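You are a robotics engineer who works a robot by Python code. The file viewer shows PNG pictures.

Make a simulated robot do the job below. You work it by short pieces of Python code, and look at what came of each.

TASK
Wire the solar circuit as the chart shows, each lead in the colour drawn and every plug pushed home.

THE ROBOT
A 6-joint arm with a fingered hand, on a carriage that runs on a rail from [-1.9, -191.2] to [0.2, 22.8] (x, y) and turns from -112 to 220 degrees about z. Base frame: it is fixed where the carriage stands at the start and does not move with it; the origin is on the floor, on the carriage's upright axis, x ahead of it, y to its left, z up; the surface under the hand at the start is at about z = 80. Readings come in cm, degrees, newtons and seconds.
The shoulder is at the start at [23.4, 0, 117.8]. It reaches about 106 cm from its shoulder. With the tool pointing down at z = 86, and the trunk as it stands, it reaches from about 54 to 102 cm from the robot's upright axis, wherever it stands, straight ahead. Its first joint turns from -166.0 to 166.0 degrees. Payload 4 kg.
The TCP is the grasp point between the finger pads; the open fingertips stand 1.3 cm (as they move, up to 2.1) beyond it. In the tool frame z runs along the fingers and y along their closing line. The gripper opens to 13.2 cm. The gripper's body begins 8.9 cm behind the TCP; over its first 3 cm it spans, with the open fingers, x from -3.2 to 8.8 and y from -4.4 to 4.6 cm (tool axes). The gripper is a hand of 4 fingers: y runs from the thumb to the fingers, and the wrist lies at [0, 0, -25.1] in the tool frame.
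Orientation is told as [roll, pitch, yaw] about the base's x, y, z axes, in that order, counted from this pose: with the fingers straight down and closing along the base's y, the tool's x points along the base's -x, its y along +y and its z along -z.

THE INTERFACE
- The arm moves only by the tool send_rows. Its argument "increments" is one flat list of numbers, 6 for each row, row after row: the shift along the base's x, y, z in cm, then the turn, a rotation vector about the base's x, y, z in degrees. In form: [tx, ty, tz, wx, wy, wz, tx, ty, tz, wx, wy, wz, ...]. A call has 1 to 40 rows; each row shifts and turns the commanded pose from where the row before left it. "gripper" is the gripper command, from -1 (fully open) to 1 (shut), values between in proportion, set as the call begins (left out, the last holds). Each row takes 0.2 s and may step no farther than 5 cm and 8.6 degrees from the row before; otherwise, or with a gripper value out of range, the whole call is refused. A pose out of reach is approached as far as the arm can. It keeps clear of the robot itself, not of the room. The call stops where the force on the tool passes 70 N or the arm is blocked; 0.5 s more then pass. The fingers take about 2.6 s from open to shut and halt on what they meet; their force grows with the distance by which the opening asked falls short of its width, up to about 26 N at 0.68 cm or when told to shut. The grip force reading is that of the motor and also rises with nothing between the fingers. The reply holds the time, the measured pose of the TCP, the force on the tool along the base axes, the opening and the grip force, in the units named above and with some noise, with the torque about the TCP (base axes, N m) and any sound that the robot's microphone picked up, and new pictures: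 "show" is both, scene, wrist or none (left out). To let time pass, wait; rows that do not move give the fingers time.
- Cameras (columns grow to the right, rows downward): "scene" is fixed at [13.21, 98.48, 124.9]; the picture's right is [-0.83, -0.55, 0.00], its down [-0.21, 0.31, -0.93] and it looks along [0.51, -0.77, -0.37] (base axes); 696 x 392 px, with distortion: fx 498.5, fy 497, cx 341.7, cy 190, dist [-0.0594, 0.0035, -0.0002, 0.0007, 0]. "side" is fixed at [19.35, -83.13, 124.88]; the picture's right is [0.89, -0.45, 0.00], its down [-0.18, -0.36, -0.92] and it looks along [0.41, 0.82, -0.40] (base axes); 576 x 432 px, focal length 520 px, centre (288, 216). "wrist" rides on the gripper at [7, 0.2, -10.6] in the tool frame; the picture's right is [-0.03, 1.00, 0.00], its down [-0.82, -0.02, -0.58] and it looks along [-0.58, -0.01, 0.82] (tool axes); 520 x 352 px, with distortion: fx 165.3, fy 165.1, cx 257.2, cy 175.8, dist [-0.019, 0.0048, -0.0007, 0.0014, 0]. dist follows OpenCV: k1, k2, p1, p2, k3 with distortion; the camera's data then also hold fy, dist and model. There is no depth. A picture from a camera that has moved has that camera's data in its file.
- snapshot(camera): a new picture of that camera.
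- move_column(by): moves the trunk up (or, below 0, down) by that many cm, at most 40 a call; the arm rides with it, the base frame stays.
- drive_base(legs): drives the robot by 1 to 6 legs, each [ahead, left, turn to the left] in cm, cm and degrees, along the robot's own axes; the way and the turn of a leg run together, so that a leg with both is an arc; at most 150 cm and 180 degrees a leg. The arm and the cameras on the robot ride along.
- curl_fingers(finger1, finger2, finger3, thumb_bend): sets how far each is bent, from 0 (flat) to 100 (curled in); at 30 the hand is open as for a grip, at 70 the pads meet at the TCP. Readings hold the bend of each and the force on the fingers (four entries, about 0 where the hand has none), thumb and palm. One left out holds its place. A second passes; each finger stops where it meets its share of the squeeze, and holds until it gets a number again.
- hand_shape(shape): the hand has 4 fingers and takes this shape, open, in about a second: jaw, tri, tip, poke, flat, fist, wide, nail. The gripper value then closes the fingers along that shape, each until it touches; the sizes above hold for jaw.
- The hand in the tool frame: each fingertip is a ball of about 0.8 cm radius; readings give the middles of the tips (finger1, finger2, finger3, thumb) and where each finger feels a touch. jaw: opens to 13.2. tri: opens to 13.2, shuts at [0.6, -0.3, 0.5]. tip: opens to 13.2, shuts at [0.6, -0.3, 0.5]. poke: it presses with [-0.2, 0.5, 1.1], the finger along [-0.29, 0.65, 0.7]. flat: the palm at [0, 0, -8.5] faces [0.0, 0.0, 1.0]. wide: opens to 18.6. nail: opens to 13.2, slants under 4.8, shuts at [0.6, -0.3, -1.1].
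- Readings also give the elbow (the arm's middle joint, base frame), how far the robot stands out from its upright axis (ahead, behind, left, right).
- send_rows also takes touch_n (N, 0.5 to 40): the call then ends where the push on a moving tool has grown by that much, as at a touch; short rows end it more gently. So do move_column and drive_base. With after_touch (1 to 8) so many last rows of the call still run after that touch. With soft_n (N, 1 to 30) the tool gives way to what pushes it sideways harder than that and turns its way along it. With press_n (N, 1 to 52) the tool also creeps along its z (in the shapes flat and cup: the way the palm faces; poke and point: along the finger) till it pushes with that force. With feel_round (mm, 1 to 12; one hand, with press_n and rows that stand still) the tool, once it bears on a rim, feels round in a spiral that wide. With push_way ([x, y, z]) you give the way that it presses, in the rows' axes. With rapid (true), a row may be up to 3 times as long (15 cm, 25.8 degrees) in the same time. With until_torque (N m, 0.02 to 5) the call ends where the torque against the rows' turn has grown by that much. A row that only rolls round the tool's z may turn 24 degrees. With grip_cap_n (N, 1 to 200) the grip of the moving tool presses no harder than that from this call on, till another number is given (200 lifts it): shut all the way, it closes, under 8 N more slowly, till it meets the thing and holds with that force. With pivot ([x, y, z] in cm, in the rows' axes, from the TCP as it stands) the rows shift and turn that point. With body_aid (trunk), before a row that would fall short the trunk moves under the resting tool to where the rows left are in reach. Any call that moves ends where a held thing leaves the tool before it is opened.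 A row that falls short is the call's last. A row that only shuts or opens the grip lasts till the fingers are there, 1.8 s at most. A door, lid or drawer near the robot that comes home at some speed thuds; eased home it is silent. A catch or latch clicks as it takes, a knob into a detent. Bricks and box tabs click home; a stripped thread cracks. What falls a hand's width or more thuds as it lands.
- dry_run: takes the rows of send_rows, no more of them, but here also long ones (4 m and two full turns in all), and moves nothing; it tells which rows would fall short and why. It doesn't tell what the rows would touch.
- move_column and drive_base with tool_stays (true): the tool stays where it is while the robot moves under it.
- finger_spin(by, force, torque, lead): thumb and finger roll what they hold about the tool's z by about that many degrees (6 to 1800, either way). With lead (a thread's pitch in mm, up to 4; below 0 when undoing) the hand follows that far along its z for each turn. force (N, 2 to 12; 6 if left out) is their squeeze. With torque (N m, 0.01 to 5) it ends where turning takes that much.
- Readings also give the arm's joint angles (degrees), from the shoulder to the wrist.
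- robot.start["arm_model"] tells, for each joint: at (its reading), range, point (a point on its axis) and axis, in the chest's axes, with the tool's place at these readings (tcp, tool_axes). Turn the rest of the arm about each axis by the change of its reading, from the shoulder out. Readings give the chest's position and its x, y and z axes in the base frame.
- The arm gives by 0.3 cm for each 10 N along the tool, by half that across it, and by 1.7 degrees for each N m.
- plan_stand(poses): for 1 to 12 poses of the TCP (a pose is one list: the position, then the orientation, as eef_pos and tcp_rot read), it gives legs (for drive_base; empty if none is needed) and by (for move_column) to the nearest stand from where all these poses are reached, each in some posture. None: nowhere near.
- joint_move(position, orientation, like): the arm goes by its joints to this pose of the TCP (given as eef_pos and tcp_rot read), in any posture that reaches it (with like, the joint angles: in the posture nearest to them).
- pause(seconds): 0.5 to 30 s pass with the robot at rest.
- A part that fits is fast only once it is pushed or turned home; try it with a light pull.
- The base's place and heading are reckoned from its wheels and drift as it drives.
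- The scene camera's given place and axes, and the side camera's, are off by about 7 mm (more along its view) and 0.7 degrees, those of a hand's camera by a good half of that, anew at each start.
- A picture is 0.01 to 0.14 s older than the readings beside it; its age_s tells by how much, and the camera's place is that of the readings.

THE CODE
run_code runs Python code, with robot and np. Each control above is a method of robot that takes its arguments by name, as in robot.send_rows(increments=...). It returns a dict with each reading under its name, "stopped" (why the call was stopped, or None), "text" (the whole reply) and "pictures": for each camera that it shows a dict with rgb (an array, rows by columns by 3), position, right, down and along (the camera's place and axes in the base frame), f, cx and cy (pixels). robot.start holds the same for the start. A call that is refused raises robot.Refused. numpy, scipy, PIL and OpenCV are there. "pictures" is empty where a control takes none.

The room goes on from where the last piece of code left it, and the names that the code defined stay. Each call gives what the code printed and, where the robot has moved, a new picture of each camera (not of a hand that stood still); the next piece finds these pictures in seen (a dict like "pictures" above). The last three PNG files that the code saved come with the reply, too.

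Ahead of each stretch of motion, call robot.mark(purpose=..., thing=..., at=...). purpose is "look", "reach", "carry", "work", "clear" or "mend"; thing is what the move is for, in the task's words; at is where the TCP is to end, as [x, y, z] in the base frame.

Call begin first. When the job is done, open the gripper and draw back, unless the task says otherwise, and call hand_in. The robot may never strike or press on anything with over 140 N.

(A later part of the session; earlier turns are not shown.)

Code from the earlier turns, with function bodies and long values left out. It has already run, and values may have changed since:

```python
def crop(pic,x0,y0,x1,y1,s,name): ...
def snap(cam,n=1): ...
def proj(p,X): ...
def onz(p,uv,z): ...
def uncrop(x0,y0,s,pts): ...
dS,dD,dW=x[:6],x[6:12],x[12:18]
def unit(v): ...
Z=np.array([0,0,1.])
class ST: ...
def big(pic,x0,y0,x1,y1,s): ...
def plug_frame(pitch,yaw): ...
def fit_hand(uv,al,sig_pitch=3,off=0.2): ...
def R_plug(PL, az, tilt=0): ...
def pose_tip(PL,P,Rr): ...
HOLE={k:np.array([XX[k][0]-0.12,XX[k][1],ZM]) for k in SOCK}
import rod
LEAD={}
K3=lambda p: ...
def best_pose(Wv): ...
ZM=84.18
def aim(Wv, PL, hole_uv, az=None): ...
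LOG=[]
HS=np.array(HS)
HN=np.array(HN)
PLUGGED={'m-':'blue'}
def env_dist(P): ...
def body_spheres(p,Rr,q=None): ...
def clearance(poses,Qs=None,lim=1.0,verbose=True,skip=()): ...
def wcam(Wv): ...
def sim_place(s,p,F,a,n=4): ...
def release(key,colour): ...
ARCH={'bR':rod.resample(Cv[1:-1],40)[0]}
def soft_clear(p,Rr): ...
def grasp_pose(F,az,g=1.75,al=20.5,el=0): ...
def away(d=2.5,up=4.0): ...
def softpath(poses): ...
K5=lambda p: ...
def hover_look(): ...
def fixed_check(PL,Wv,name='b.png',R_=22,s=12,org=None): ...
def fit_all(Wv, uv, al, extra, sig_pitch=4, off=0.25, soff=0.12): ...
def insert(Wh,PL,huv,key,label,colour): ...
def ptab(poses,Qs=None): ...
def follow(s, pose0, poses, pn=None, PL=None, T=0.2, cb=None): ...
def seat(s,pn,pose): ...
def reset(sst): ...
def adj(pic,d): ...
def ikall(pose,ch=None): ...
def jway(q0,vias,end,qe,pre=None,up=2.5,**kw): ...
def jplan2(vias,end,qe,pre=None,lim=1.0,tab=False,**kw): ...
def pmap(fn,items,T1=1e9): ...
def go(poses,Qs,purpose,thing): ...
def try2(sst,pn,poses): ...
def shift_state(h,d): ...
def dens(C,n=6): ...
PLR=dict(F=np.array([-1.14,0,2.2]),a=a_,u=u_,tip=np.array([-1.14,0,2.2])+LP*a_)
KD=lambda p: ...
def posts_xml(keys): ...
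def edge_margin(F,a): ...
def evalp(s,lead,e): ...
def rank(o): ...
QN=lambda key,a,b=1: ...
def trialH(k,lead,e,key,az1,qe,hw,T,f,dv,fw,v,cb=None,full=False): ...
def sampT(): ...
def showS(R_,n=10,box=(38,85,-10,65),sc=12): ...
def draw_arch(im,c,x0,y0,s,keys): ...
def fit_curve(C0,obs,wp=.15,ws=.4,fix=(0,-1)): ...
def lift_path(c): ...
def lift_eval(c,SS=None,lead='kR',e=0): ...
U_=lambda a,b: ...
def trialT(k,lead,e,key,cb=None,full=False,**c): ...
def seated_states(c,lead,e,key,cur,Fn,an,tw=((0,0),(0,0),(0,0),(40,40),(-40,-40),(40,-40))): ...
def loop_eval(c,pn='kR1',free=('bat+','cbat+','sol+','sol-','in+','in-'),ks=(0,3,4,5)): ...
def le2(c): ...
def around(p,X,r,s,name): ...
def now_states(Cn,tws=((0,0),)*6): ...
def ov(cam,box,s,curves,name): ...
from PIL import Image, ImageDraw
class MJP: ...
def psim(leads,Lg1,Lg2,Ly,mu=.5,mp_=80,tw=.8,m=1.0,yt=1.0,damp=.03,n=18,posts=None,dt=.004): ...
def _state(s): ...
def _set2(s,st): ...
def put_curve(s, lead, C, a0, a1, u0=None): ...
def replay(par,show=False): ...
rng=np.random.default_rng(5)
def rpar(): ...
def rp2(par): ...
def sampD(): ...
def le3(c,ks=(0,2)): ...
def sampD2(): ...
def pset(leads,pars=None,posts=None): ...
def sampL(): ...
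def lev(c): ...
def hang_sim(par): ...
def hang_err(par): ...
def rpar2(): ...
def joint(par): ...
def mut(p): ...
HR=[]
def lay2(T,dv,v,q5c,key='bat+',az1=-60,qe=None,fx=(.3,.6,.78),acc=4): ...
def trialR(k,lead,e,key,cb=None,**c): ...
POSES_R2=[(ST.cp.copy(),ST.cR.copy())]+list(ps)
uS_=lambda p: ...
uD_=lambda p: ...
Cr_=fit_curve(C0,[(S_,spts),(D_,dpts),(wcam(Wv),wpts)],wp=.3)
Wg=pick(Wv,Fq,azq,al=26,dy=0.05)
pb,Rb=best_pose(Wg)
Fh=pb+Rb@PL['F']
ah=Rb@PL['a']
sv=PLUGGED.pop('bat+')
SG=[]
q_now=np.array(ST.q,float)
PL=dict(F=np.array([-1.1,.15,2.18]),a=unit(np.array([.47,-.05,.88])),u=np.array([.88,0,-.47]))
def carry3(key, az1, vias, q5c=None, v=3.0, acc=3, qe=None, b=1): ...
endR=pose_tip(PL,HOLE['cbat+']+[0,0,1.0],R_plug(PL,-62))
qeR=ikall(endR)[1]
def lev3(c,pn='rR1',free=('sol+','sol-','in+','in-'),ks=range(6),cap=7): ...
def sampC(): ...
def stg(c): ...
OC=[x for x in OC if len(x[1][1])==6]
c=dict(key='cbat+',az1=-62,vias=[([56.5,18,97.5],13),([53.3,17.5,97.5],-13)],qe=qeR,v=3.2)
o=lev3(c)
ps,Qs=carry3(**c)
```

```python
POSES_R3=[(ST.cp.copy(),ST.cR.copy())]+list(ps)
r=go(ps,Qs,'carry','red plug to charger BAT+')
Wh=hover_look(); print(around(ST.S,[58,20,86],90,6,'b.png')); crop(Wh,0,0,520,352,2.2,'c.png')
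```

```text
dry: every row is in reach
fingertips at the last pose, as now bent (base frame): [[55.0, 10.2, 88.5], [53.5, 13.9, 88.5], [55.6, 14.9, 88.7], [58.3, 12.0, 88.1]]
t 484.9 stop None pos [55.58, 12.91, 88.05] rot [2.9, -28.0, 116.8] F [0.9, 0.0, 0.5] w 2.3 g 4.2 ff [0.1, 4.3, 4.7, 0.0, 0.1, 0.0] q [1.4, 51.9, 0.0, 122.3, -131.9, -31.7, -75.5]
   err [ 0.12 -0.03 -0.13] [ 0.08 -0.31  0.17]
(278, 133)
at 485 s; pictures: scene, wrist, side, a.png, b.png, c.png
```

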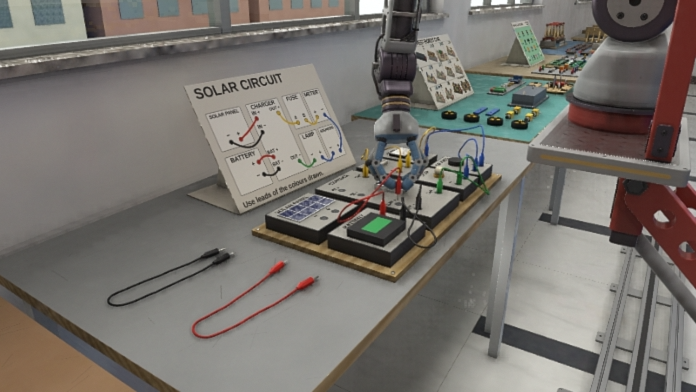

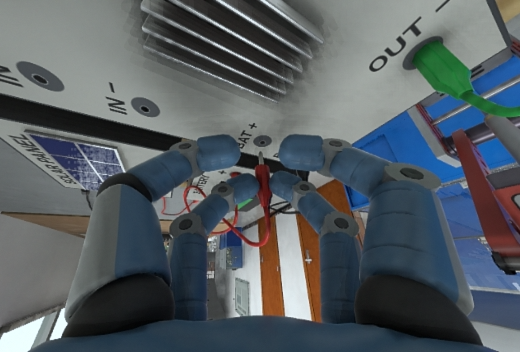

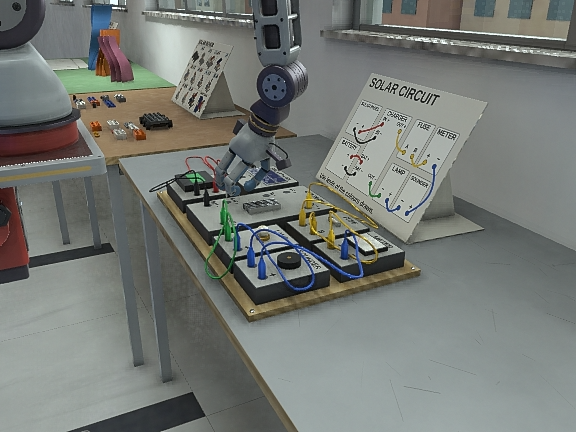

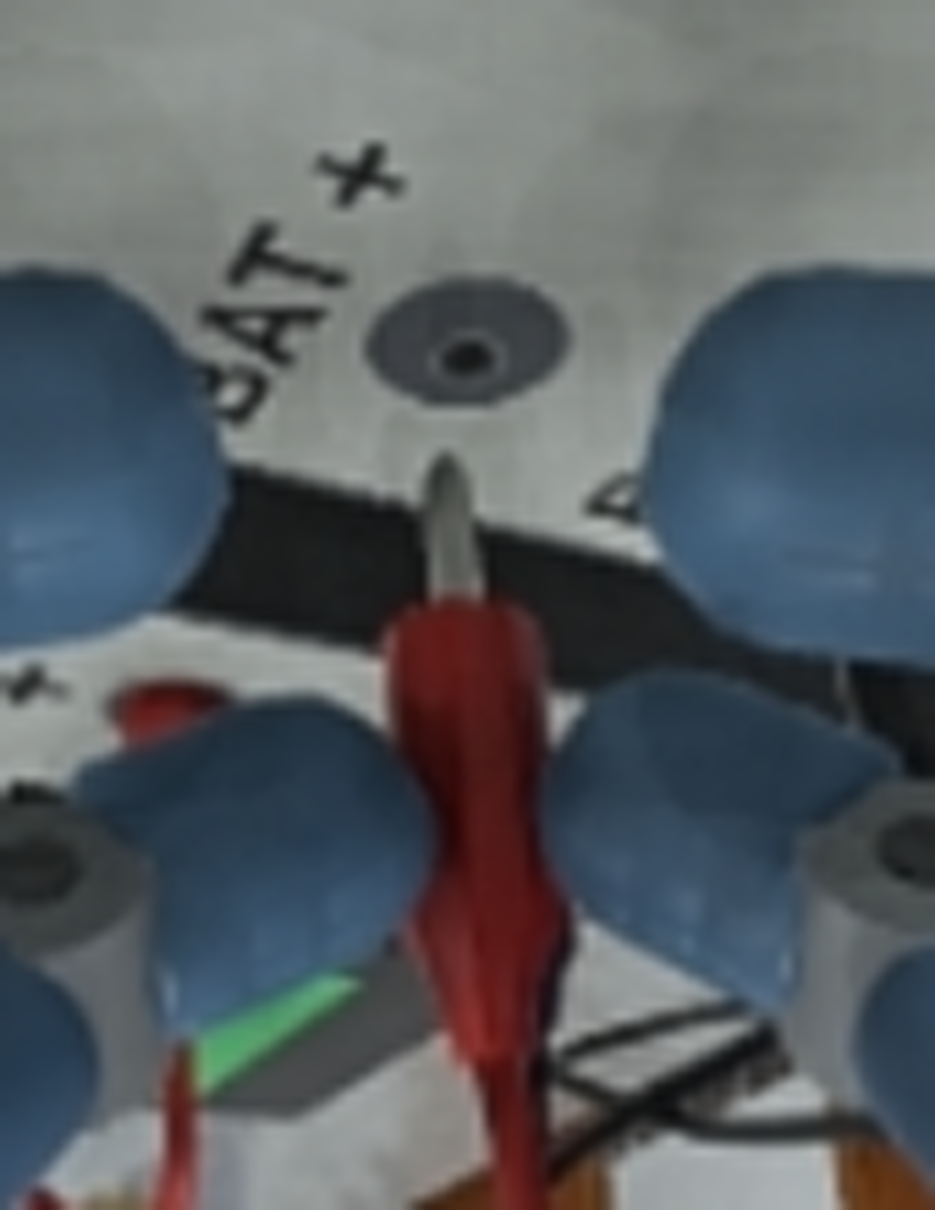

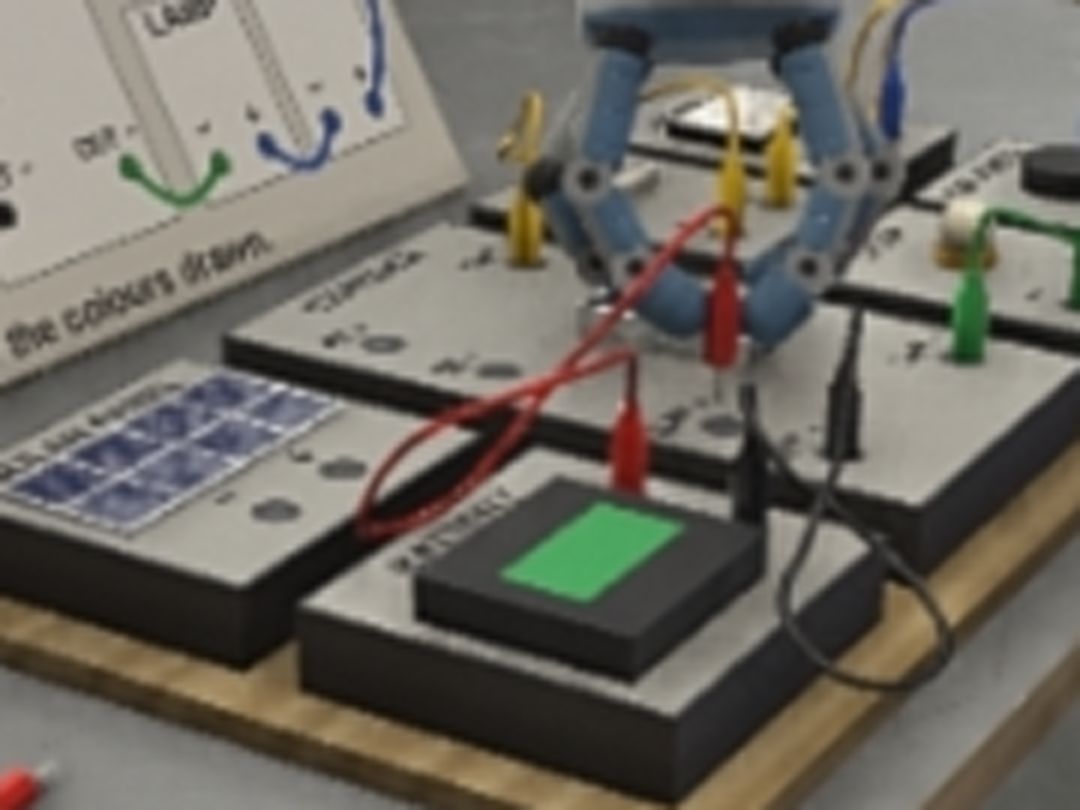

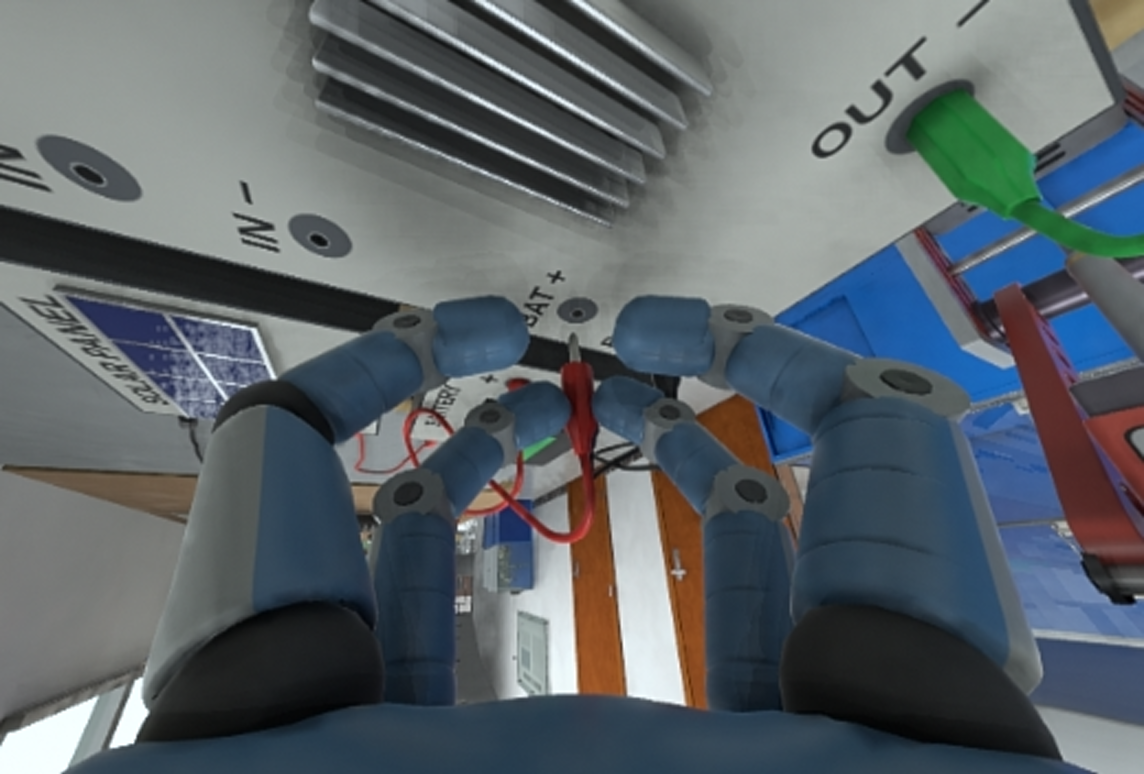

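```python
PL=fit_hand(K3([(444,453),(460,602),(np.nan,np.nan),(500,1058)]),27); print(PL)
fixed_check(PL,Wh)
h,Rn=aim(Wh,PL,K3([(467,356)])); clearance([pose_tip(PL,h-[0,0,1.3],Rn)],lim=1.2)
pb,Rb=best_pose(Wh); top=pb+Rb@(PL['F']-3.4*PL['a'])
spts=np.array(uncrop(278,133,6,[(632,400),(630,355),(560,378),(500,400),(440,422),(395,460),(365,515),(385,532),(440,510),(500,450),(560,375),(620,310),(680,240),(720,210),(730,250)]))
wpts=np.array(uncrop(0,0,2.2,[(520,458),(515,490),(490,510),(462,512),(415,462),(407,430),(422,411),(450,428),(495,487),(530,520),(565,538),(586,520),(588,470)]))
C0=np.array([[54.45,21.2,87.6],[54.4,21.8,89.6],[55.8,24.5,89.6],[57.3,27.5,89.2],[58.3,30,87.5],[58.6,30.5,85],[58.5,28,84.2],[58,24.5,85.3],[57,21,87.5],[55.8,18,90.3],[54.8,15.8,92],top+[0,0,1.5],top])
Cr2=fit_curve(C0,[(ST.S,spts),(wcam(Wh),wpts)],wp=.3); print(Cr2.round(1).tolist(), np.linalg.norm(np.diff(dens(Cr2),axis=0),axis=1).sum())
```

```text
F [-1.13  0.03  2.01] pitch 29.6 yaw -3.5 g 1.73 tip [-0.34 -0.07  3.4 ] res [ 0.03  0.82 -0.05 -1.01  0.03  0.47  0.19  0.85]
{'F': array([-1.13,  0.03,  2.01]), 'a': array([ 0.49, -0.06,  0.87]), 'u': array([ 0.87,  0.  , -0.49]), 'tip': array([-0.34, -0.07,  3.4 ])}
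hole [54.28 14.49 84.3 ] tip [54.52 14.59 85.33] d [-0.23 -0.1  -1.03] axis [ 0.03 -0.02 -1.  ] zoff -0.18
close: [(('idle', 'box9'), (0.72, 0)), (('idle', 'box3'), (0.76, 0))]
[[54.4, 21.2, 87.6], [53.8, 22.3, 89.6], [54.4, 27.4, 90.4], [56.2, 30.0, 89.6], [58.5, 30.1, 86.9], [59.4, 29.2, 85.0], [58.9, 27.1, 84.2], [57.8, 24.6, 85.4], [56.5, 22.4, 88.4], [54.7, 19.8, 91.4], [54.2, 16.9, 92.7], [54.1, 14.8, 92.1], [54.4, 14.7, 90.2]] 37.37306675331868
at 485 s; pictures: b.png
```

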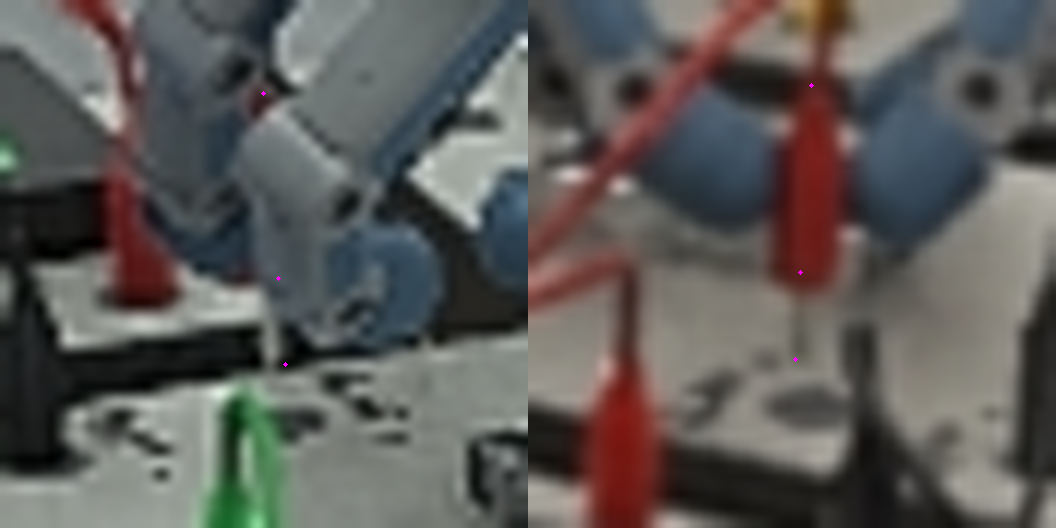

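```python
tipw=pb+Rb@PL['tip']; hw=onz(wcam(Wh),K3([(467,356)]),ZM)[0]; hb=onz(wcam(Wh),K3([(467,341)]),ZM)[0]
im=Image.fromarray(big(ST.D,212,183,244,207,30)); d=ImageDraw.Draw(im)
for P_,col in ((tipw,'magenta'),(hw,'cyan'),(hb,'yellow'),(HOLE['cbat-'],'cyan')):
    u,v=(proj(ST.D,P_)[0]-[212,183]+.5)*30; d.ellipse([u-4,v-4,u+4,v+4],fill=col)
im.save('a.png'); print(tipw,hw)
```

```text
[54.55 14.59 85.15] [54.36 14.43 84.18]
at 485 s; pictures: a.png
```

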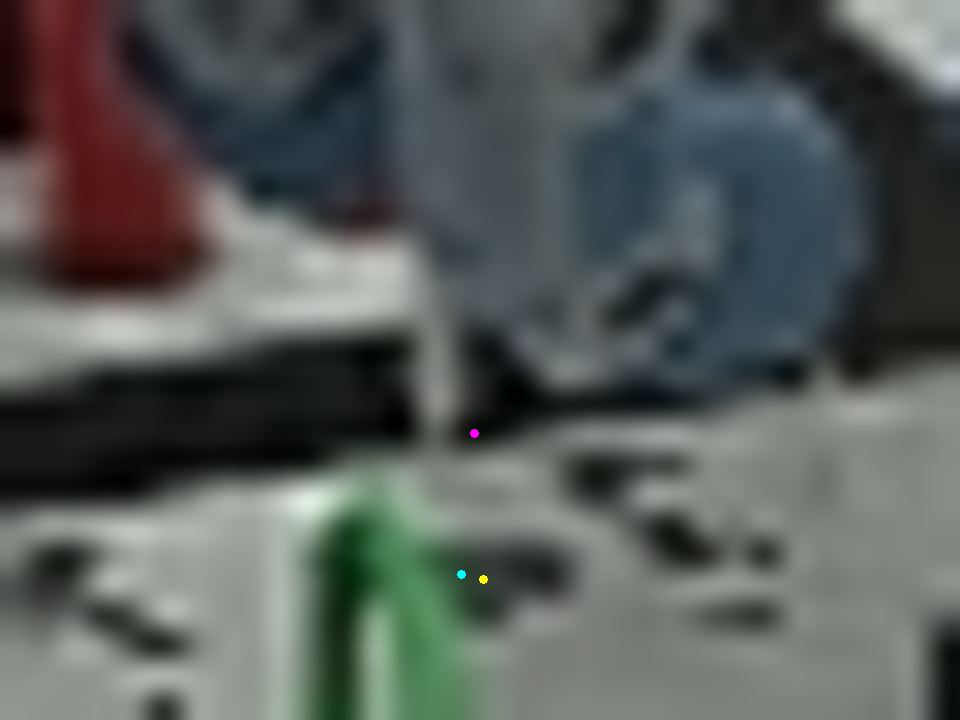

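```python
PL=fit_all(Wh,K3([(444,453),(460,602),(np.nan,np.nan),(500,1058)]),26,[('D',1.6,(273,368)),('D',0.3,(267,305)),('S',0,(528+276,280))])
okg=insert(Wh,PL,K3([(467,356)]),'cbat+','charger BAT+','red'); print(okg)
```

```text
F [-1.21  0.03  2.14] pitch 30.5 yaw -3.4 g 1.79 off 0.37 tip [-0.4  -0.06  3.52] [-0.07  0.02 -0.01] res [ 0.26  0.89  0.14 -0.38 -0.04 -0.31  1.04  1.12 -1.13  0.32 -0.16  0.8   0.03  0.67 -0.77  0.04  0.19]
hole [54.28 14.49 84.3 ] tip [54.46 14.68 85.26] d [-0.17 -0.19 -0.95] axis [ 0.03 -0.03 -1.  ] zoff -0.18
t 486.6 stop None pos [55.6, 12.53, 86.4] rot [4.5, -30.7, 116.0] F [0.5, -0.2, 1.8] w 2.3 g 4.1 ff [0.0, 4.5, 4.8, 0.0, 0.0, 0.0] q [2.6, 55.1, 0.0, 119.4, -133.7, -34.5, -74.6]
   err [ 0.21 -0.14 -0.18] [0.11 0.13 0.14]
depth 0.72
t 487.7 stop None pos [55.52, 12.63, 85.71] rot [4.5, -30.8, 116.0] F [0.5, 0.2, 4.0] w 2.3 g 3.7 ff [0.0, 4.4, 4.4, 0.1, 0.1, 0.0] q [2.5, 56.1, 0.0, 119.1, -132.9, -34.1, -75.6]
   err [ 0.13 -0.04 -0.12] [0.2  0.18 0.14]
   mean [0.31, -0.7, 2.83] tip [54.39 14.46 82.9 ] [None, [-2.02, 0.71, 0.4], [-1.97, -0.36, 0.32], None] [[-1.82, 1.31, 0.42], [-1.74, -0.8, 0.06]] [] []
depth 1.41 [0.0, 4.4, 4.4, 0.1, 0.1, 0.0]
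curl 64.5 bend [70.0, 64.0, 65.0, 52.0] ff [0.1, 0.1, 0.0, 0.0, 0.0, 0.1] F [-0.06, -0.22, 0.65] [[1.79, 1.7, -1.34], [-1.86, 1.75, 0.54], [-1.73, -1.81, 0.43], [1.87, -2.0, -1.12]] None None
t 489.9 stop None pos [55.1, 12.96, 87.67] rot [-0.1, -22.0, 118.3] F [-0.1, 0.9, 0.6] w 2.3 g 0.1 ff [0.1, 0.0, 0.0, 0.1, 0.0, 0.1] q [-0.7, 50.1, 0.0, 126.7, -123.6, -23.7, -83.1]
   err [-0.04  0.09 -0.08] [ 0.04 -0.08  0.12]
curl 71 bend [70.0, 69.0, 69.0, 98.0] ff [0.0, 8.1, 8.4, 0.0, 0.0, 0.1] F [0.1, -0.01, 0.86] [[1.79, 1.7, -1.34], [-1.67, 1.03, 0.66], [-1.77, -0.95, 0.6], [1.87, -2.0, -1.12]] [None, [-1.8, 0.51, 0.74], [-1.67, -0.5, 0.73], None] None
   HEARD snap
t 492.5 stop None pos [55.11, 12.71, 86.85] rot [-0.2, -22.4, 118.4] F [-1.4, 0.4, 15.1] w 2.33 g 12.6 ff [0.0, 13.3, 11.9, 0.0, 0.0, 0.0] q [-0.5, 51.6, 0.0, 125.9, -122.3, -23.6, -84.8]
   err [-0.03 -0.16  0.5 ] [0.44 0.03 0.18]
   mean [-0.49, 1.14, 15.1] tip [54.36 14.25 83.75] [None, [-1.76, 0.59, 0.63], [-1.73, -0.53, 0.61], None] [[-1.82, 1.03, 0.54], [-1.77, -1.0, 0.54]] ['heard'] []
HEARD ['snap']
True
at 492 s; pictures: scene, wrist, side, a.png
```

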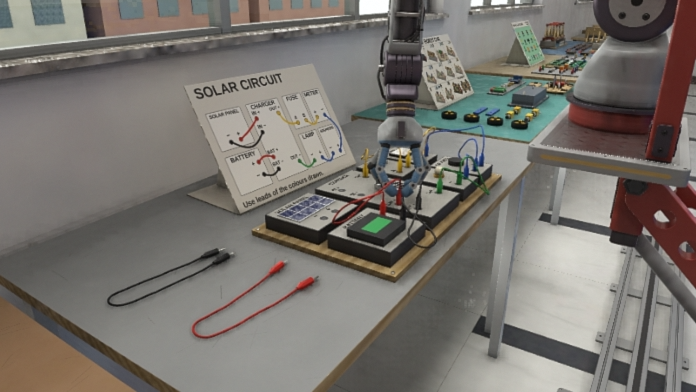

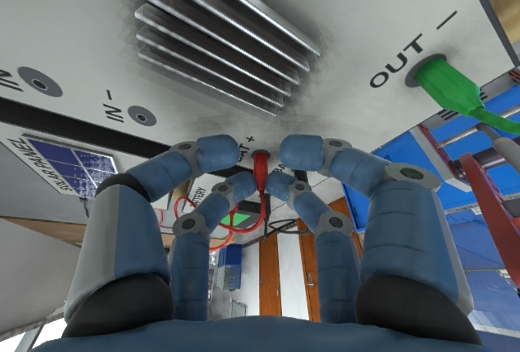

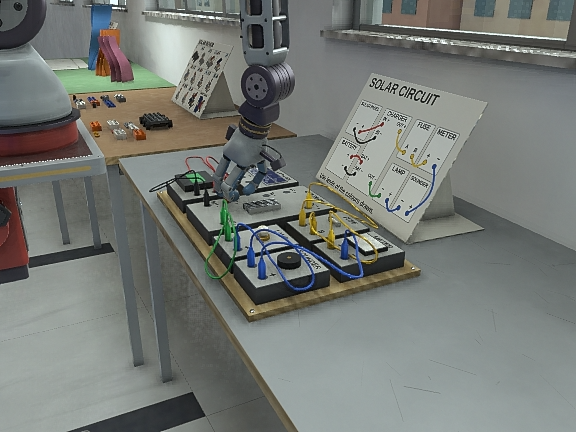

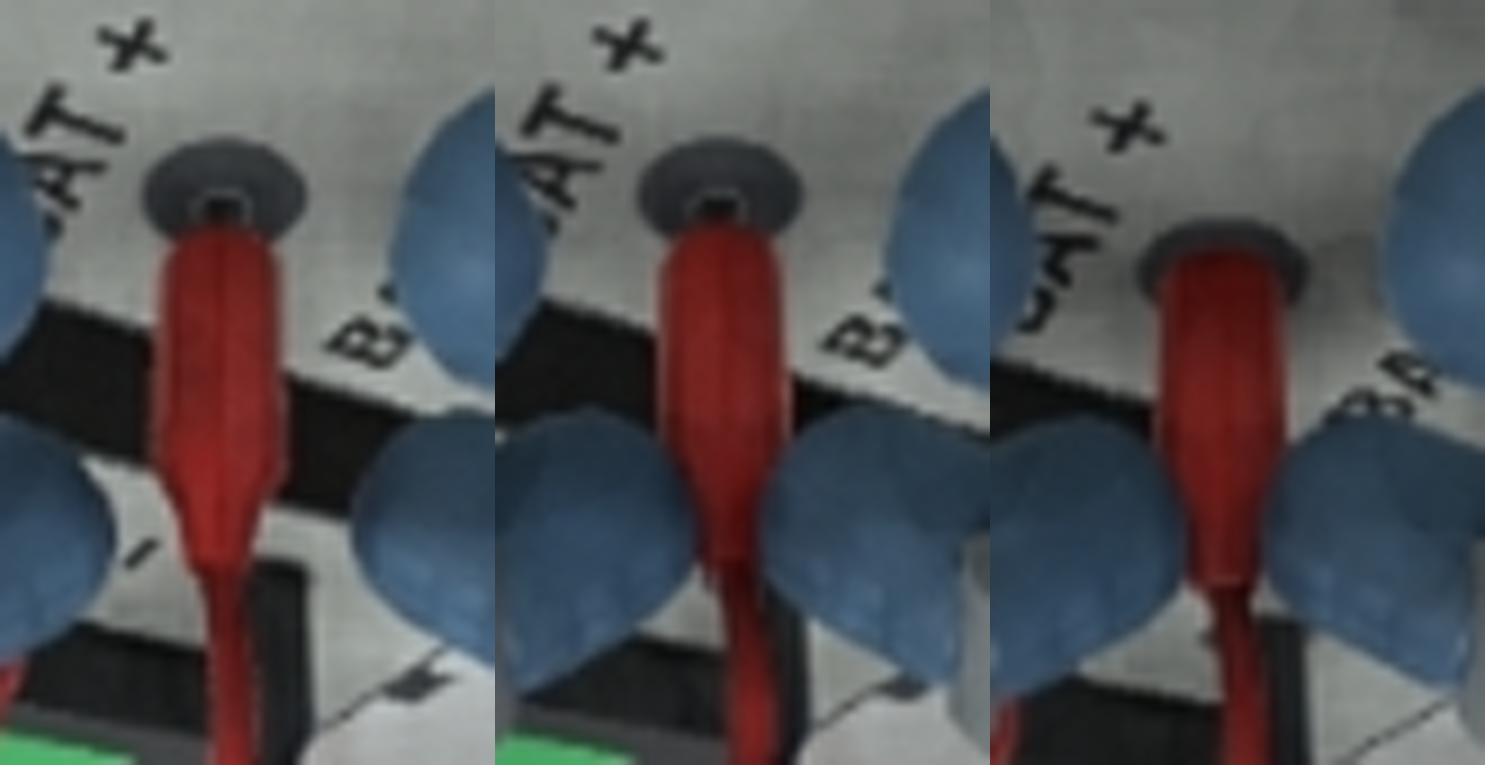

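```python
HOLE['cbat+'][:2]=ST.h[:2]
Wv=release('cbat+','red')
S_=adj(snap('scene',3),dS); D_=adj(snap('side',2),dD)
crop(S_,315,165,415,240,11,'a.png'); crop(S_,95,235,335,350,5,'b.png'); crop(Wv,130,140,310,260,6,'c.png')
print(LEAD['kL'],LEAD['rL']); print(LOG[-1]['robot x, y, heading'],LOG[-1]['trunk travel left (down, up)'],LOG[-1]['chest position'])
```

```text
t 493.3 stop None pos [55.22, 12.75, 87.24] rot [-0.1, -21.8, 118.3] F [-0.1, -0.6, 0.1] w 2.31 g 5.0 ff [0.0, 5.2, 4.8, 0.1, 0.0, 0.0] q [-0.8, 50.6, 0.0, 126.4, -123.1, -23.3, -83.6]
   err [ 0.08 -0.12 -0.21] [-0.13 -0.18  0.12]
curl 64 bend [70.0, 64.0, 64.0, 50.0] ff [0.1, 0.0, 0.1, 0.0, 0.0, 0.1] F [-0.35, -0.2, 0.23] [[1.79, 1.7, -1.34], [-1.79, 1.72, 0.54], [-1.78, -1.79, 0.56], [1.87, -2.0, -1.12]] None None
(array([[77.23, 46.71],
       [77.67, 49.41],
       [78.44, 52.76],
       [78.9 , 55.78],
       [79.63, 59.23],
       [80.31, 62.16],
       [79.97, 63.78],
       [78.88, 64.64],
       [77.18, 64.47],
       [75.91, 62.66],
       [75.56, 60.31],
       [74.96, 57.66],
       [74.51, 53.9 ],
       [74.03, 50.37],
       [73.66, 47.13]]), np.float64(-108.40687634264799), np.float64(-97.69244934811934)) (array([[62.97, 44.48],
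       [62.76, 48.11],
       [62.74, 51.88],
       [62.73, 54.96],
       [63.19, 58.24],
       [63.46, 60.34],
       [62.64, 61.87],
       [61.07, 62.5 ],
       [59.6 , 62.  ],
       [58.77, 60.51],
       [57.81, 57.49],
       [57.26, 53.8 ],
       [56.54, 50.01],
       [56.36, 47.77],
       [56.17, 45.84]]), np.float64(-87.67509417094479), np.float64(-97.49593784664853))
[0.02, 3.78, 0.2] [-55.6, 7.2] [18.41, 3.94, 124.16]
at 495 s; pictures: scene, wrist, side, a.png, b.png, c.png
```

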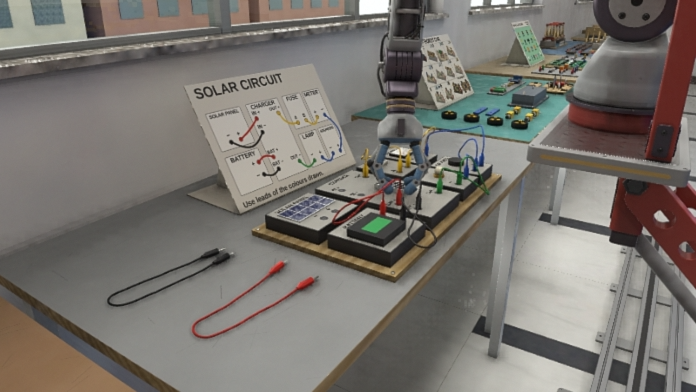

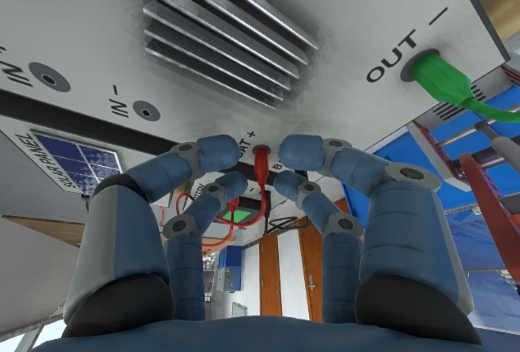

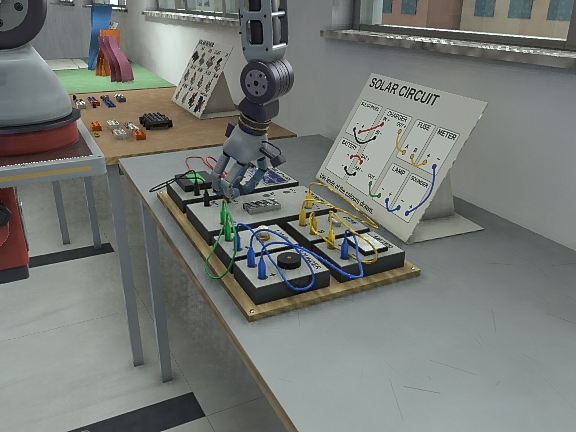

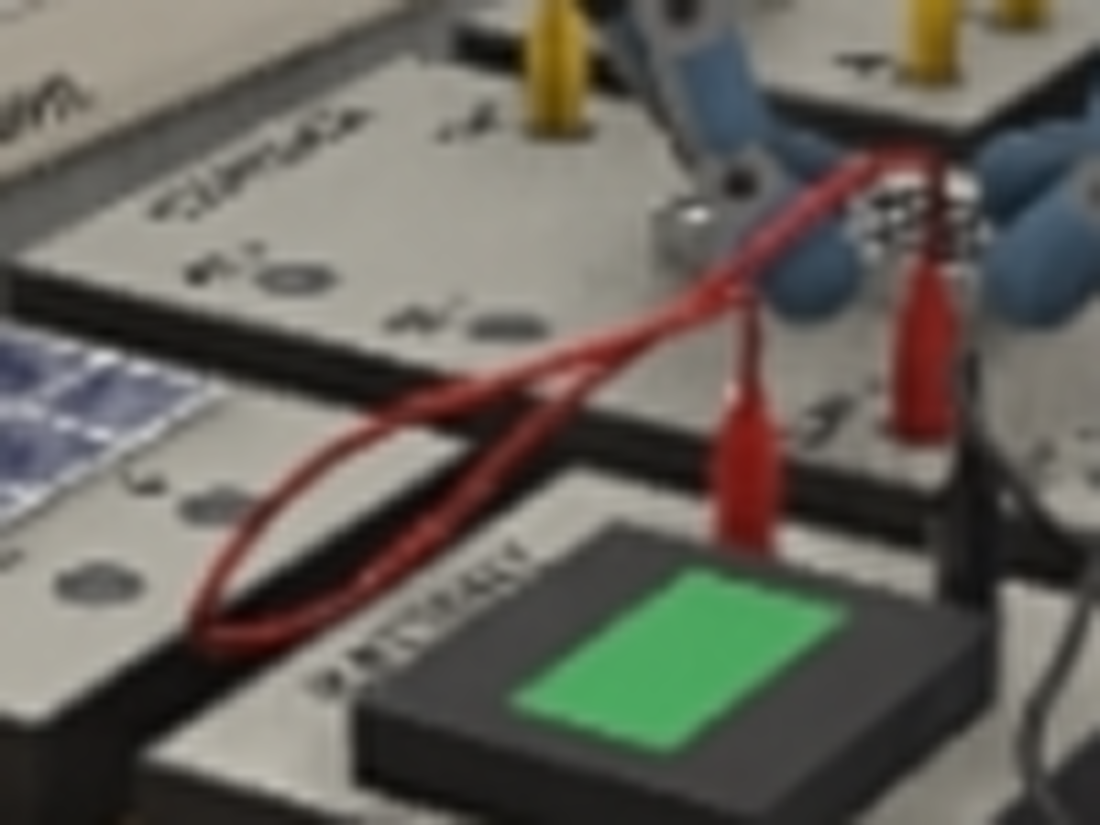

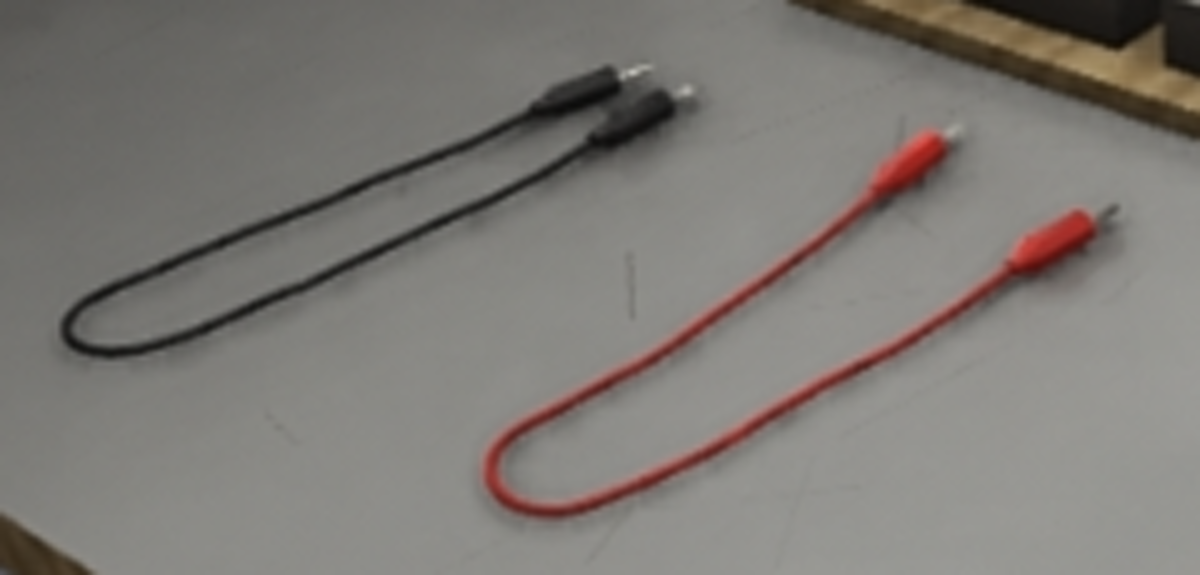

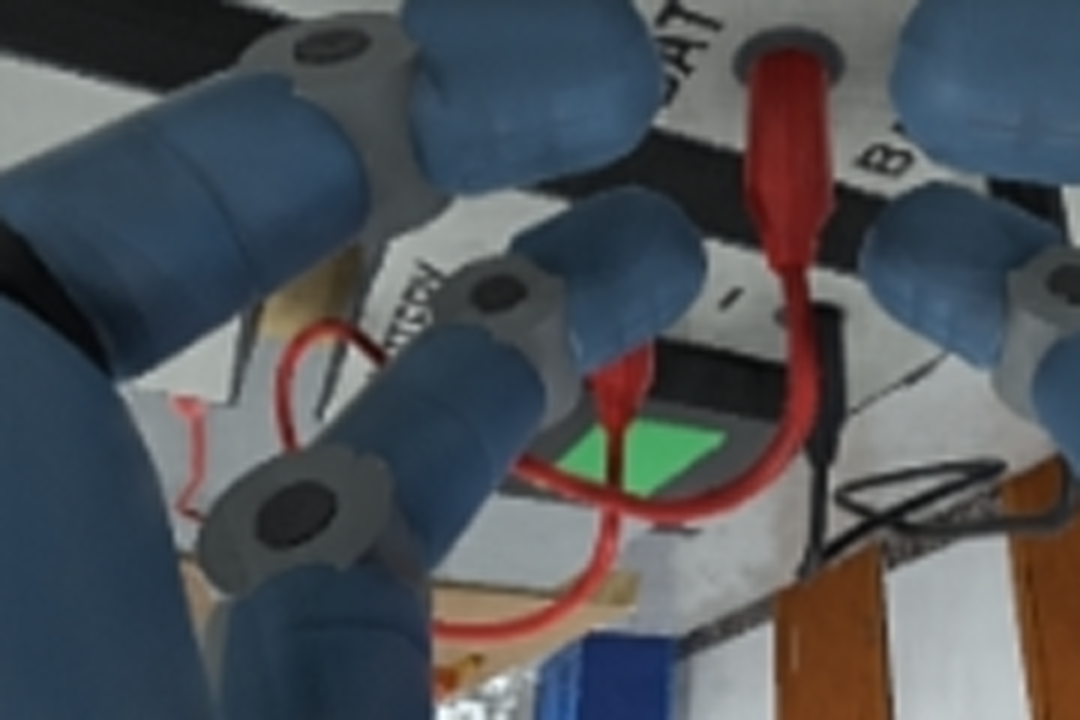

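```python
spts=np.array(uncrop(315,165,11,[(748,390),(745,290),(620,345),(500,380),(390,415),(300,470),(235,555),(200,625),(240,645),(320,612),(430,530),(520,440),(600,365),(700,305),(790,215),(870,160),(935,160),(930,250)]))
wpts=np.array(uncrop(130,140,6,[(617,430),(610,530),(570,600),(500,633),(435,628),(292,440),(285,375),(325,328),(380,358),(520,468),(600,497),(680,513),(760,480),(803,400),(793,280)]))
C0=Cr2.copy(); C0[-5:]=[[56.5,22,87],[55.3,19,89],[54.5,16.5,90.2],[54.3,14.8,89.6],[54.3,14.5,87.6]]
Cr3=fit_curve(C0,[(S_,spts),(wcam(Wv),wpts)],wp=.3); print(Cr3.round(1).tolist(), np.linalg.norm(np.diff(dens(Cr3),axis=0),axis=1).sum())
ARCH['r']=dens(Cr3,3)
CHL=np.array([23.3,22.7,117.8])
def scan3(key,extra=(),rg=range(-130,60,10),ch=CHL):
    sv=dict(PLUGGED); PLUGGED.update({k:'x' for k in extra}); out=[]
    for a in rg:
        pose=pose_tip(PLR,HOLE[key]-[0,0,1.25],R_plug(PLR,a)); w=clearance([pose],lim=2,verbose=False)
        v=min([(x[0],k[1]) for k,x in w.items() if not(k[1].startswith('box') and int(k[1][3:])<8)]+[(2,'')]); q=ikall(pose,ch)
        out.append(f'   {a}: {v} soft {soft_clear(*pose):.1f} {q[1].round(0)}')
    PLUGGED.clear(); PLUGGED.update(sv); print(key,extra); print('\n'.join(out))
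scan3('sol-',rg=range(-130,-20,15)); scan3('sol+',['sol-'],rg=range(-120,-20,15)); scan3('in-',['sol-','sol+'],rg=range(-120,40,15)); scan3('in+',['sol-','sol+','in-'],rg=range(-120,40,15)); scan3('in-',['sol-','sol+','in+'],rg=range(-120,40,15))
for F_,a in (((76.2,43.7),-108),((73.2,43.8),-98),((63.1,40.8),-88),((55.7,42.35),-97)):
    gp=grasp_pose(np.r_[F_,80.6],a,g=1.95,al=25); w=gp[0]-25.1*gp[1][:,2]; print(F_,w.round(1),'%.1f %.1f'%(np.linalg.norm(w-CHL),np.linalg.norm(w-[18.4,22.7,124.2])),ikall(gp,CHL))
```

```text
[[54.4, 21.2, 87.6], [54.0, 22.5, 89.9], [54.3, 26.9, 90.1], [56.5, 29.8, 89.6], [58.5, 30.5, 87.7], [60.2, 29.6, 84.5], [59.6, 26.9, 84.0], [58.2, 24.2, 85.7], [56.2, 21.7, 88.2], [54.6, 19.1, 90.0], [54.6, 16.3, 90.1], [53.8, 14.9, 89.8], [54.3, 14.5, 87.6]] 37.77459663768553
sol- ()
   -130: (1.33, 'box8') soft 0.3 [  8.  42. 143. -50. -29. -99.]
   -115: (1.64, 'box8') soft 0.5 [ 10.  43. 138. -74. -26. -92.]
   -100: (2, '') soft 0.3 [ 11.  43. 133. -99. -26. -81.]
   -85: (2, '') soft 1.2 [  10.   44.  128. -120.  -29.  -73.]
   -70: (2, '') soft 1.9 [   9.   46.  122. -136.  -33.  -70.]
   -55: (2, '') soft 2.2 [   6.   47.  118. -148.  -37.  -71.]
   -40: (2, '') soft 2.5 [   3.   48.  114. -157.  -42.  -74.]
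   -25: (2, '') soft 3.0 [   0.   49.  110. -165.  -45.  -78.]
sol+ ['sol-']
   -120: (0.9, 'plug bat+') soft -0.4 [ 16.  42. 139. -74. -26. -92.]
   -105: (1.44, 'plug bat+') soft 0.3 [ 17.  43. 133. -99. -26. -82.]
   -90: (2, '') soft 1.8 [  16.   44.  128. -120.  -29.  -74.]
   -75: (2, '') soft 2.2 [  14.   45.  123. -136.  -33.  -71.]
   -60: (2, '') soft 2.6 [  12.   47.  118. -148.  -37.  -71.]
   -45: (1.43, 'plug sol-') soft 3.2 [   9.   48.  114. -157.  -41.  -74.]
   -30: (0.86, 'plug sol-') soft 3.7 [   5.   49.  111. -165.  -45.  -78.]
in- ['sol-', 'sol+']
   -120: (0.22, 'box9') soft 2.2 [ 30.  43. 132. -99. -26. -80.]
   -105: (0.73, 'box9') soft 3.0 [  30.   44.  127. -120.  -29.  -72.]
   -90: (0.39, 'box9') soft 3.6 [  28.   46.  122. -136.  -33.  -69.]
   -75: (0.24, 'box9') soft 2.7 [  26.   47.  117. -148.  -38.  -70.]
   -60: (0.38, 'box9') soft 2.0 [  23.   48.  113. -157.  -42.  -73.]
   -45: (0.78, 'box9') soft 4.0 [  20.   49.  110. -165.  -45.  -78.]
   -30: (1.81, 'box9') soft 3.2 [  16.   50.  107. -172.  -48.  -83.]
   -15: (1.9, 'box9') soft 3.0 [  13.   50.  107. -179.  -49.  -89.]
   0: (2, '') soft 4.1 [  9.  50. 107. 175. -48. -95.]
   15: (2, '') soft 5.8 [   6.   50.  109.  168.  -46. -100.]
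   30: (2, '') soft 6.6 [   2.   49.  111.  160.  -43. -105.]
in+ ['sol-', 'sol+', 'in-']
   -120: (0.09, 'plug in-') soft 2.7 [  26.   45.  125. -107.  -27.  -67.]
   -105: (0.51, 'plug in-') soft 3.7 [  26.   46.  119. -126.  -31.  -62.]
   -90: (0.63, 'plug in-') soft 2.2 [  25.   48.  114. -139.  -37.  -62.]
   -75: (1.19, 'plug in-') soft 2.8 [  23.   50.  108. -150.  -42.  -64.]
   -60: (1.92, 'plug in-') soft 2.6 [  21.   51.  104. -158.  -47.  -69.]
   -45: (1.89, 'plug out+') soft 2.1 [  18.   53.  100. -165.  -51.  -74.]
   -30: (2, '') soft 3.0 [  15.   54.   98. -172.  -54.  -81.]
   -15: (2, '') soft 4.7 [  11.   54.   97. -178.  -55.  -88.]
   0: (2, '') soft 6.2 [  8.  54.  97. 176. -55. -95.]
   15: (2, '') soft 6.9 [   5.   53.   98.  169.  -53. -102.]
   30: (2, '') soft 7.6 [   2.   52.  101.  163.  -50. -108.]
in- ['sol-', 'sol+', 'in+']
   -120: (0.22, 'box9') soft 2.2 [ 30.  43. 132. -99. -26. -80.]
   -105: (0.73, 'box9') soft 3.0 [  30.   44.  127. -120.  -29.  -72.]
   -90: (0.39, 'box9') soft 3.6 [  28.   46.  122. -136.  -33.  -69.]
   -75: (0.24, 'box9') soft 2.7 [  26.   47.  117. -148.  -38.  -70.]
   -60: (0.38, 'box9') soft 2.0 [  23.   48.  113. -157.  -42.  -73.]
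   -45: (-0.71, 'plug in+') soft 4.0 [  20.   49.  110. -165.  -45.  -78.]
   -30: (-1.34, 'plug in+') soft 3.2 [  16.   50.  107. -172.  -48.  -83.]
   -15: (-0.63, 'plug in+') soft 3.0 [  13.   50.  107. -179.  -49.  -89.]
   0: (0.42, 'plug in+') soft 4.1 [  9.  50. 107. 175. -48. -95.]
   15: (-0.28, 'plug in+') soft 5.8 [   6.   50.  109.  168.  -46. -100.]
   30: (-0.92, 'plug in+') soft 6.6 [   2.   49.  111.  160.  -43. -105.]
(76.2, 43.7) [83.7 66.9 93.3] 78.8 84.7 [array([ -36.19,   91.97,   34.38,  -34.35,  109.97, -120.09]), array([ -36.19,   91.97,   34.38,  145.65, -109.97,   59.91])]
(73.2, 43.8) [76.6 68.  93.3] 74.1 79.9 [array([ -40.35,   82.5 ,   57.19,  -37.33,   96.65, -115.65]), array([-40.35,  82.5 ,  57.19, 142.67, -96.65,  64.35])]
(63.1, 40.8) [62.2 65.2 93.3] 62.6 68.4 [array([ -47.5 ,   71.5 ,   89.26,  -40.28,   79.28, -103.6 ]), array([-47.5 ,  71.5 ,  89.26, 139.72, -79.28,  76.4 ])]
(55.7, 42.35) [58.7 66.6 93.3] 61.5 67.1 [array([-51.13,  70.77,  91.91, -29.08,  79.96, -99.19]), array([-51.13,  70.77,  91.91, 150.92, -79.96,  80.81])]
at 495 s; pictures: none, as the robot has not moved
```

```python
print(rod.BOXES[9], len(HS)); 
for nm_ in ['tip','dist','mid','idle']: print(nm_,HS[HN==nm_].round(1).tolist())
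def PLp(p):
    a,u=plug_frame(p,0); F=np.array([-1.8,0,.4])+1.88*a-.22*u; return dict(F=F,a=a,u=u,tip=F+1.6*a)
for a in (-115,-110,-105,-100,-95,-52,-47):
    o=[]
    for p_ in (24,27,30):
        P_=PLp(p_); pose=pose_tip(P_,HOLE['in-']-[0,0,1.25],R_plug(P_,a)); P,rr,nm=body_spheres(*pose); d=env_dist(P)['box9']-rr; j=d.argmin(); o.append((round(d[j],2),P[j].round(1).tolist()))
    print(a,o,ikall(pose,CHL)[1].round(0))
```

```text
((55.95, 62.8), (5.75, 9.4), (84, 85.2)) 66
tip [[-1.8, 1.8, 0.5, 0.8], [-1.8, -1.8, 0.5, 0.8]]
dist [[-1.8, 2.2, 0.3, 1.0], [-1.8, 2.7, -0.3, 1.0], [-1.8, 3.1, -1.0, 1.0], [-1.8, -2.2, 0.3, 1.0], [-1.8, -2.7, -0.3, 1.0], [-1.8, -3.1, -1.0, 1.0]]
mid [[-1.8, 3.1, -1.4, 0.9], [-1.8, 3.5, -2.4, 0.9], [-1.8, 3.8, -3.3, 0.9], [-1.8, 4.2, -4.3, 0.9], [-1.8, -3.1, -1.4, 0.9], [-1.8, -3.5, -2.4, 0.9], [-1.8, -3.8, -3.3, 0.9], [-1.8, -4.2, -4.3, 0.9]]
idle [[1.8, 1.8, -1.2, 0.9], [1.8, 2.8, -1.4, 0.9], [1.8, 3.7, -1.6, 0.9], [1.8, 3.7, -1.6, 1.0], [1.8, 4.2, -2.5, 1.0], [1.8, 4.7, -3.4, 1.0], [1.8, 5.2, -4.3, 1.0], [1.8, 5.2, -4.3, 1.1], [1.8, 4.6, -5.8, 1.1], [1.8, 3.9, -7.2, 1.1], [1.8, 3.3, -8.7, 1.1], [1.8, -1.8, -1.2, 0.9], [1.8, -2.8, -1.4, 0.9], [1.8, -3.7, -1.6, 0.9], [1.8, -3.7, -1.6, 1.0], [1.8, -4.2, -2.5, 1.0], [1.8, -4.7, -3.4, 1.0], [1.8, -5.2, -4.3, 1.0], [1.8, -5.2, -4.3, 1.1], [1.8, -4.6, -5.8, 1.1], [1.8, -3.9, -7.2, 1.1], [1.8, -3.3, -8.7, 1.1]]
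-115 [(np.float64(0.34), [63.2, 9.7, 86.4]), (np.float64(0.15), [63.2, 9.7, 86.2]), (np.float64(-0.02), [63.2, 9.7, 86.0])] [  33.   45.  130. -106.  -31.  -81.]
-110 [(np.float64(0.51), [63.6, 9.7, 86.4]), (np.float64(0.35), [63.6, 9.7, 86.2]), (np.float64(0.21), [63.6, 9.7, 86.0])] [  32.   46.  128. -113.  -32.  -78.]
-105 [(np.float64(0.76), [64.0, 9.7, 86.4]), (np.float64(0.63), [64.0, 9.8, 86.2]), (np.float64(0.52), [64.0, 9.8, 86.0])] [  32.   46.  126. -119.  -33.  -76.]
-100 [(np.float64(0.66), [60.7, 10.5, 86.4]), (np.float64(0.52), [60.7, 10.5, 86.2]), (np.float64(0.41), [60.7, 10.5, 86.0])] [  31.   47.  124. -125.  -35.  -74.]
-95 [(np.float64(0.53), [61.0, 10.3, 86.4]), (np.float64(0.37), [61.0, 10.3, 86.2]), (np.float64(0.25), [61.0, 10.3, 86.0])] [  31.   47.  122. -130.  -36.  -73.]
-52 [(np.float64(0.64), [63.0, 8.5, 86.8]), (np.float64(0.42), [63.0, 8.5, 86.6]), (np.float64(0.21), [63.0, 8.5, 86.3])] [  22.   51.  108. -161.  -49.  -76.]
-47 [(np.float64(0.77), [63.5, 8.5, 86.8]), (np.float64(0.58), [63.5, 8.5, 86.6]), (np.float64(0.39), [63.5, 8.5, 86.3])] [  21.   52.  107. -163.  -50.  -78.]
at 495 s; pictures: none, as the robot has not moved
```

```python
FkL=np.array([[76.2,43.7,80.6],[73.2,43.8,80.6]])
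hpK=grasp_pose(FkL[1],-98,g=1.95,al=27); pre_=(hpK[0]+[0,-18.9,3+6.5+4],hpK[1]); qe=ikall(pre_)[0]; print(qe)
poses,Qs=jplan2([([57.5,13.5,95],(-122,-11,-82)),([60.5,15.5,97],(-118,11,-84)),([68,22,99],(-72,55,-102))],pre_,qe,pre=away(1.2,4.0),up=1.0,v=3.4,w=8.2,acc=3,tab=True)
```

```text
[ -37.56   77.85   53.08  -39.39  100.56 -122.55]
rows 22 margin [122.  40.  11.  35.  14.  49.] q6 nearest 0: 3.9 end [ -38.   78.   53.  -39.  101. -123.]
close: [(('tip', 'plug cbat+'), (0.85, 0))]
soft [1, 1, 3, 4, 5, 6, 7, 8, 9, 11, 12, 13, 13, 13, 13, 13, 13, 13, 13, 14, 14, 13]
0 [54.49 14.29 88.72] [-62. 112.] roll -0 [  -1.   49.  127. -126.  -24.  -81.]
1 [54.99 13.84 90.77] [-62. 111.] roll -1 [  -0.   46.  128. -129.  -24.  -78.]
2 [56.34 13.7  93.06] [-61. 105.] roll -4 [  -2.   40.  131. -127.  -19.  -78.]
3 [57.47 13.74 94.45] [-60.  97.] roll -7 [  -6.   37.  133. -123.  -12.  -81.]
4 [58.5  14.1  95.22] [-56.  90.] roll -9 [ -10.   35.  135. -121.   -4.  -83.]
5 [59.61 14.79 95.95] [-52.  82.] roll -10 [ -15.   33.  136. -119.    4.  -83.]
6 [60.95 15.75 96.78] [-49.  74.] roll -11 [ -20.   33.  136. -116.   12.  -85.]
7 [62.44 16.9  97.29] [-48.  66.] roll -12 [ -25.   34.  135. -109.   20.  -88.]
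8 [63.87 18.02 97.71] [-49.  59.] roll -11 [ -30.   36.  132. -100.   28.  -91.]
9 [65.31 19.16 98.11] [-51.  52.] roll -11 [-34.  38. 128. -92.  36. -94.]
10 [66.73 20.3  98.55] [-54.  46.] roll -10 [-37.  42. 123. -84.  44. -97.]
11 [68.01 21.45 98.86] [-58.  41.] roll -10 [ -40.   45.  116.  -75.   52. -101.]
12 [68.99 22.38 98.71] [-62.  36.] roll -9 [ -41.   49.  109.  -69.   59. -104.]
13 [69.76 23.12 98.2 ] [-66.  32.] roll -7 [ -42.   54.  102.  -64.   66. -107.]
14 [70.4  23.78 97.7 ] [-71.  29.] roll -6 [ -42.   58.   95.  -60.   72. -110.]
15 [71.13 24.34 97.28] [-75.  28.] roll -5 [ -42.   61.   88.  -56.   78. -112.]
16 [71.63 24.92 96.82] [-80.  26.] roll -4 [ -41.   65.   81.  -52.   83. -115.]
17 [72.16 25.46 96.39] [-85.  26.] roll -3 [ -41.   68.   74.  -49.   88. -117.]
18 [72.77 25.93 96.02] [-89.  26.] roll -3 [ -40.   71.   67.  -45.   92. -119.]
19 [73.22 26.4  95.59] [-94.  26.] roll -1 [ -39.   74.   60.  -42.   97. -121.]
20 [73.41 26.7  94.92] [-97.  27.] roll -0 [ -38.   76.   55.  -40.   99. -122.]
21 [73.47 26.83 94.32] [-98.  27.] roll -0 [ -38.   78.   53.  -39.  101. -123.]
at 495 s; pictures: none, as the robot has not moved
```

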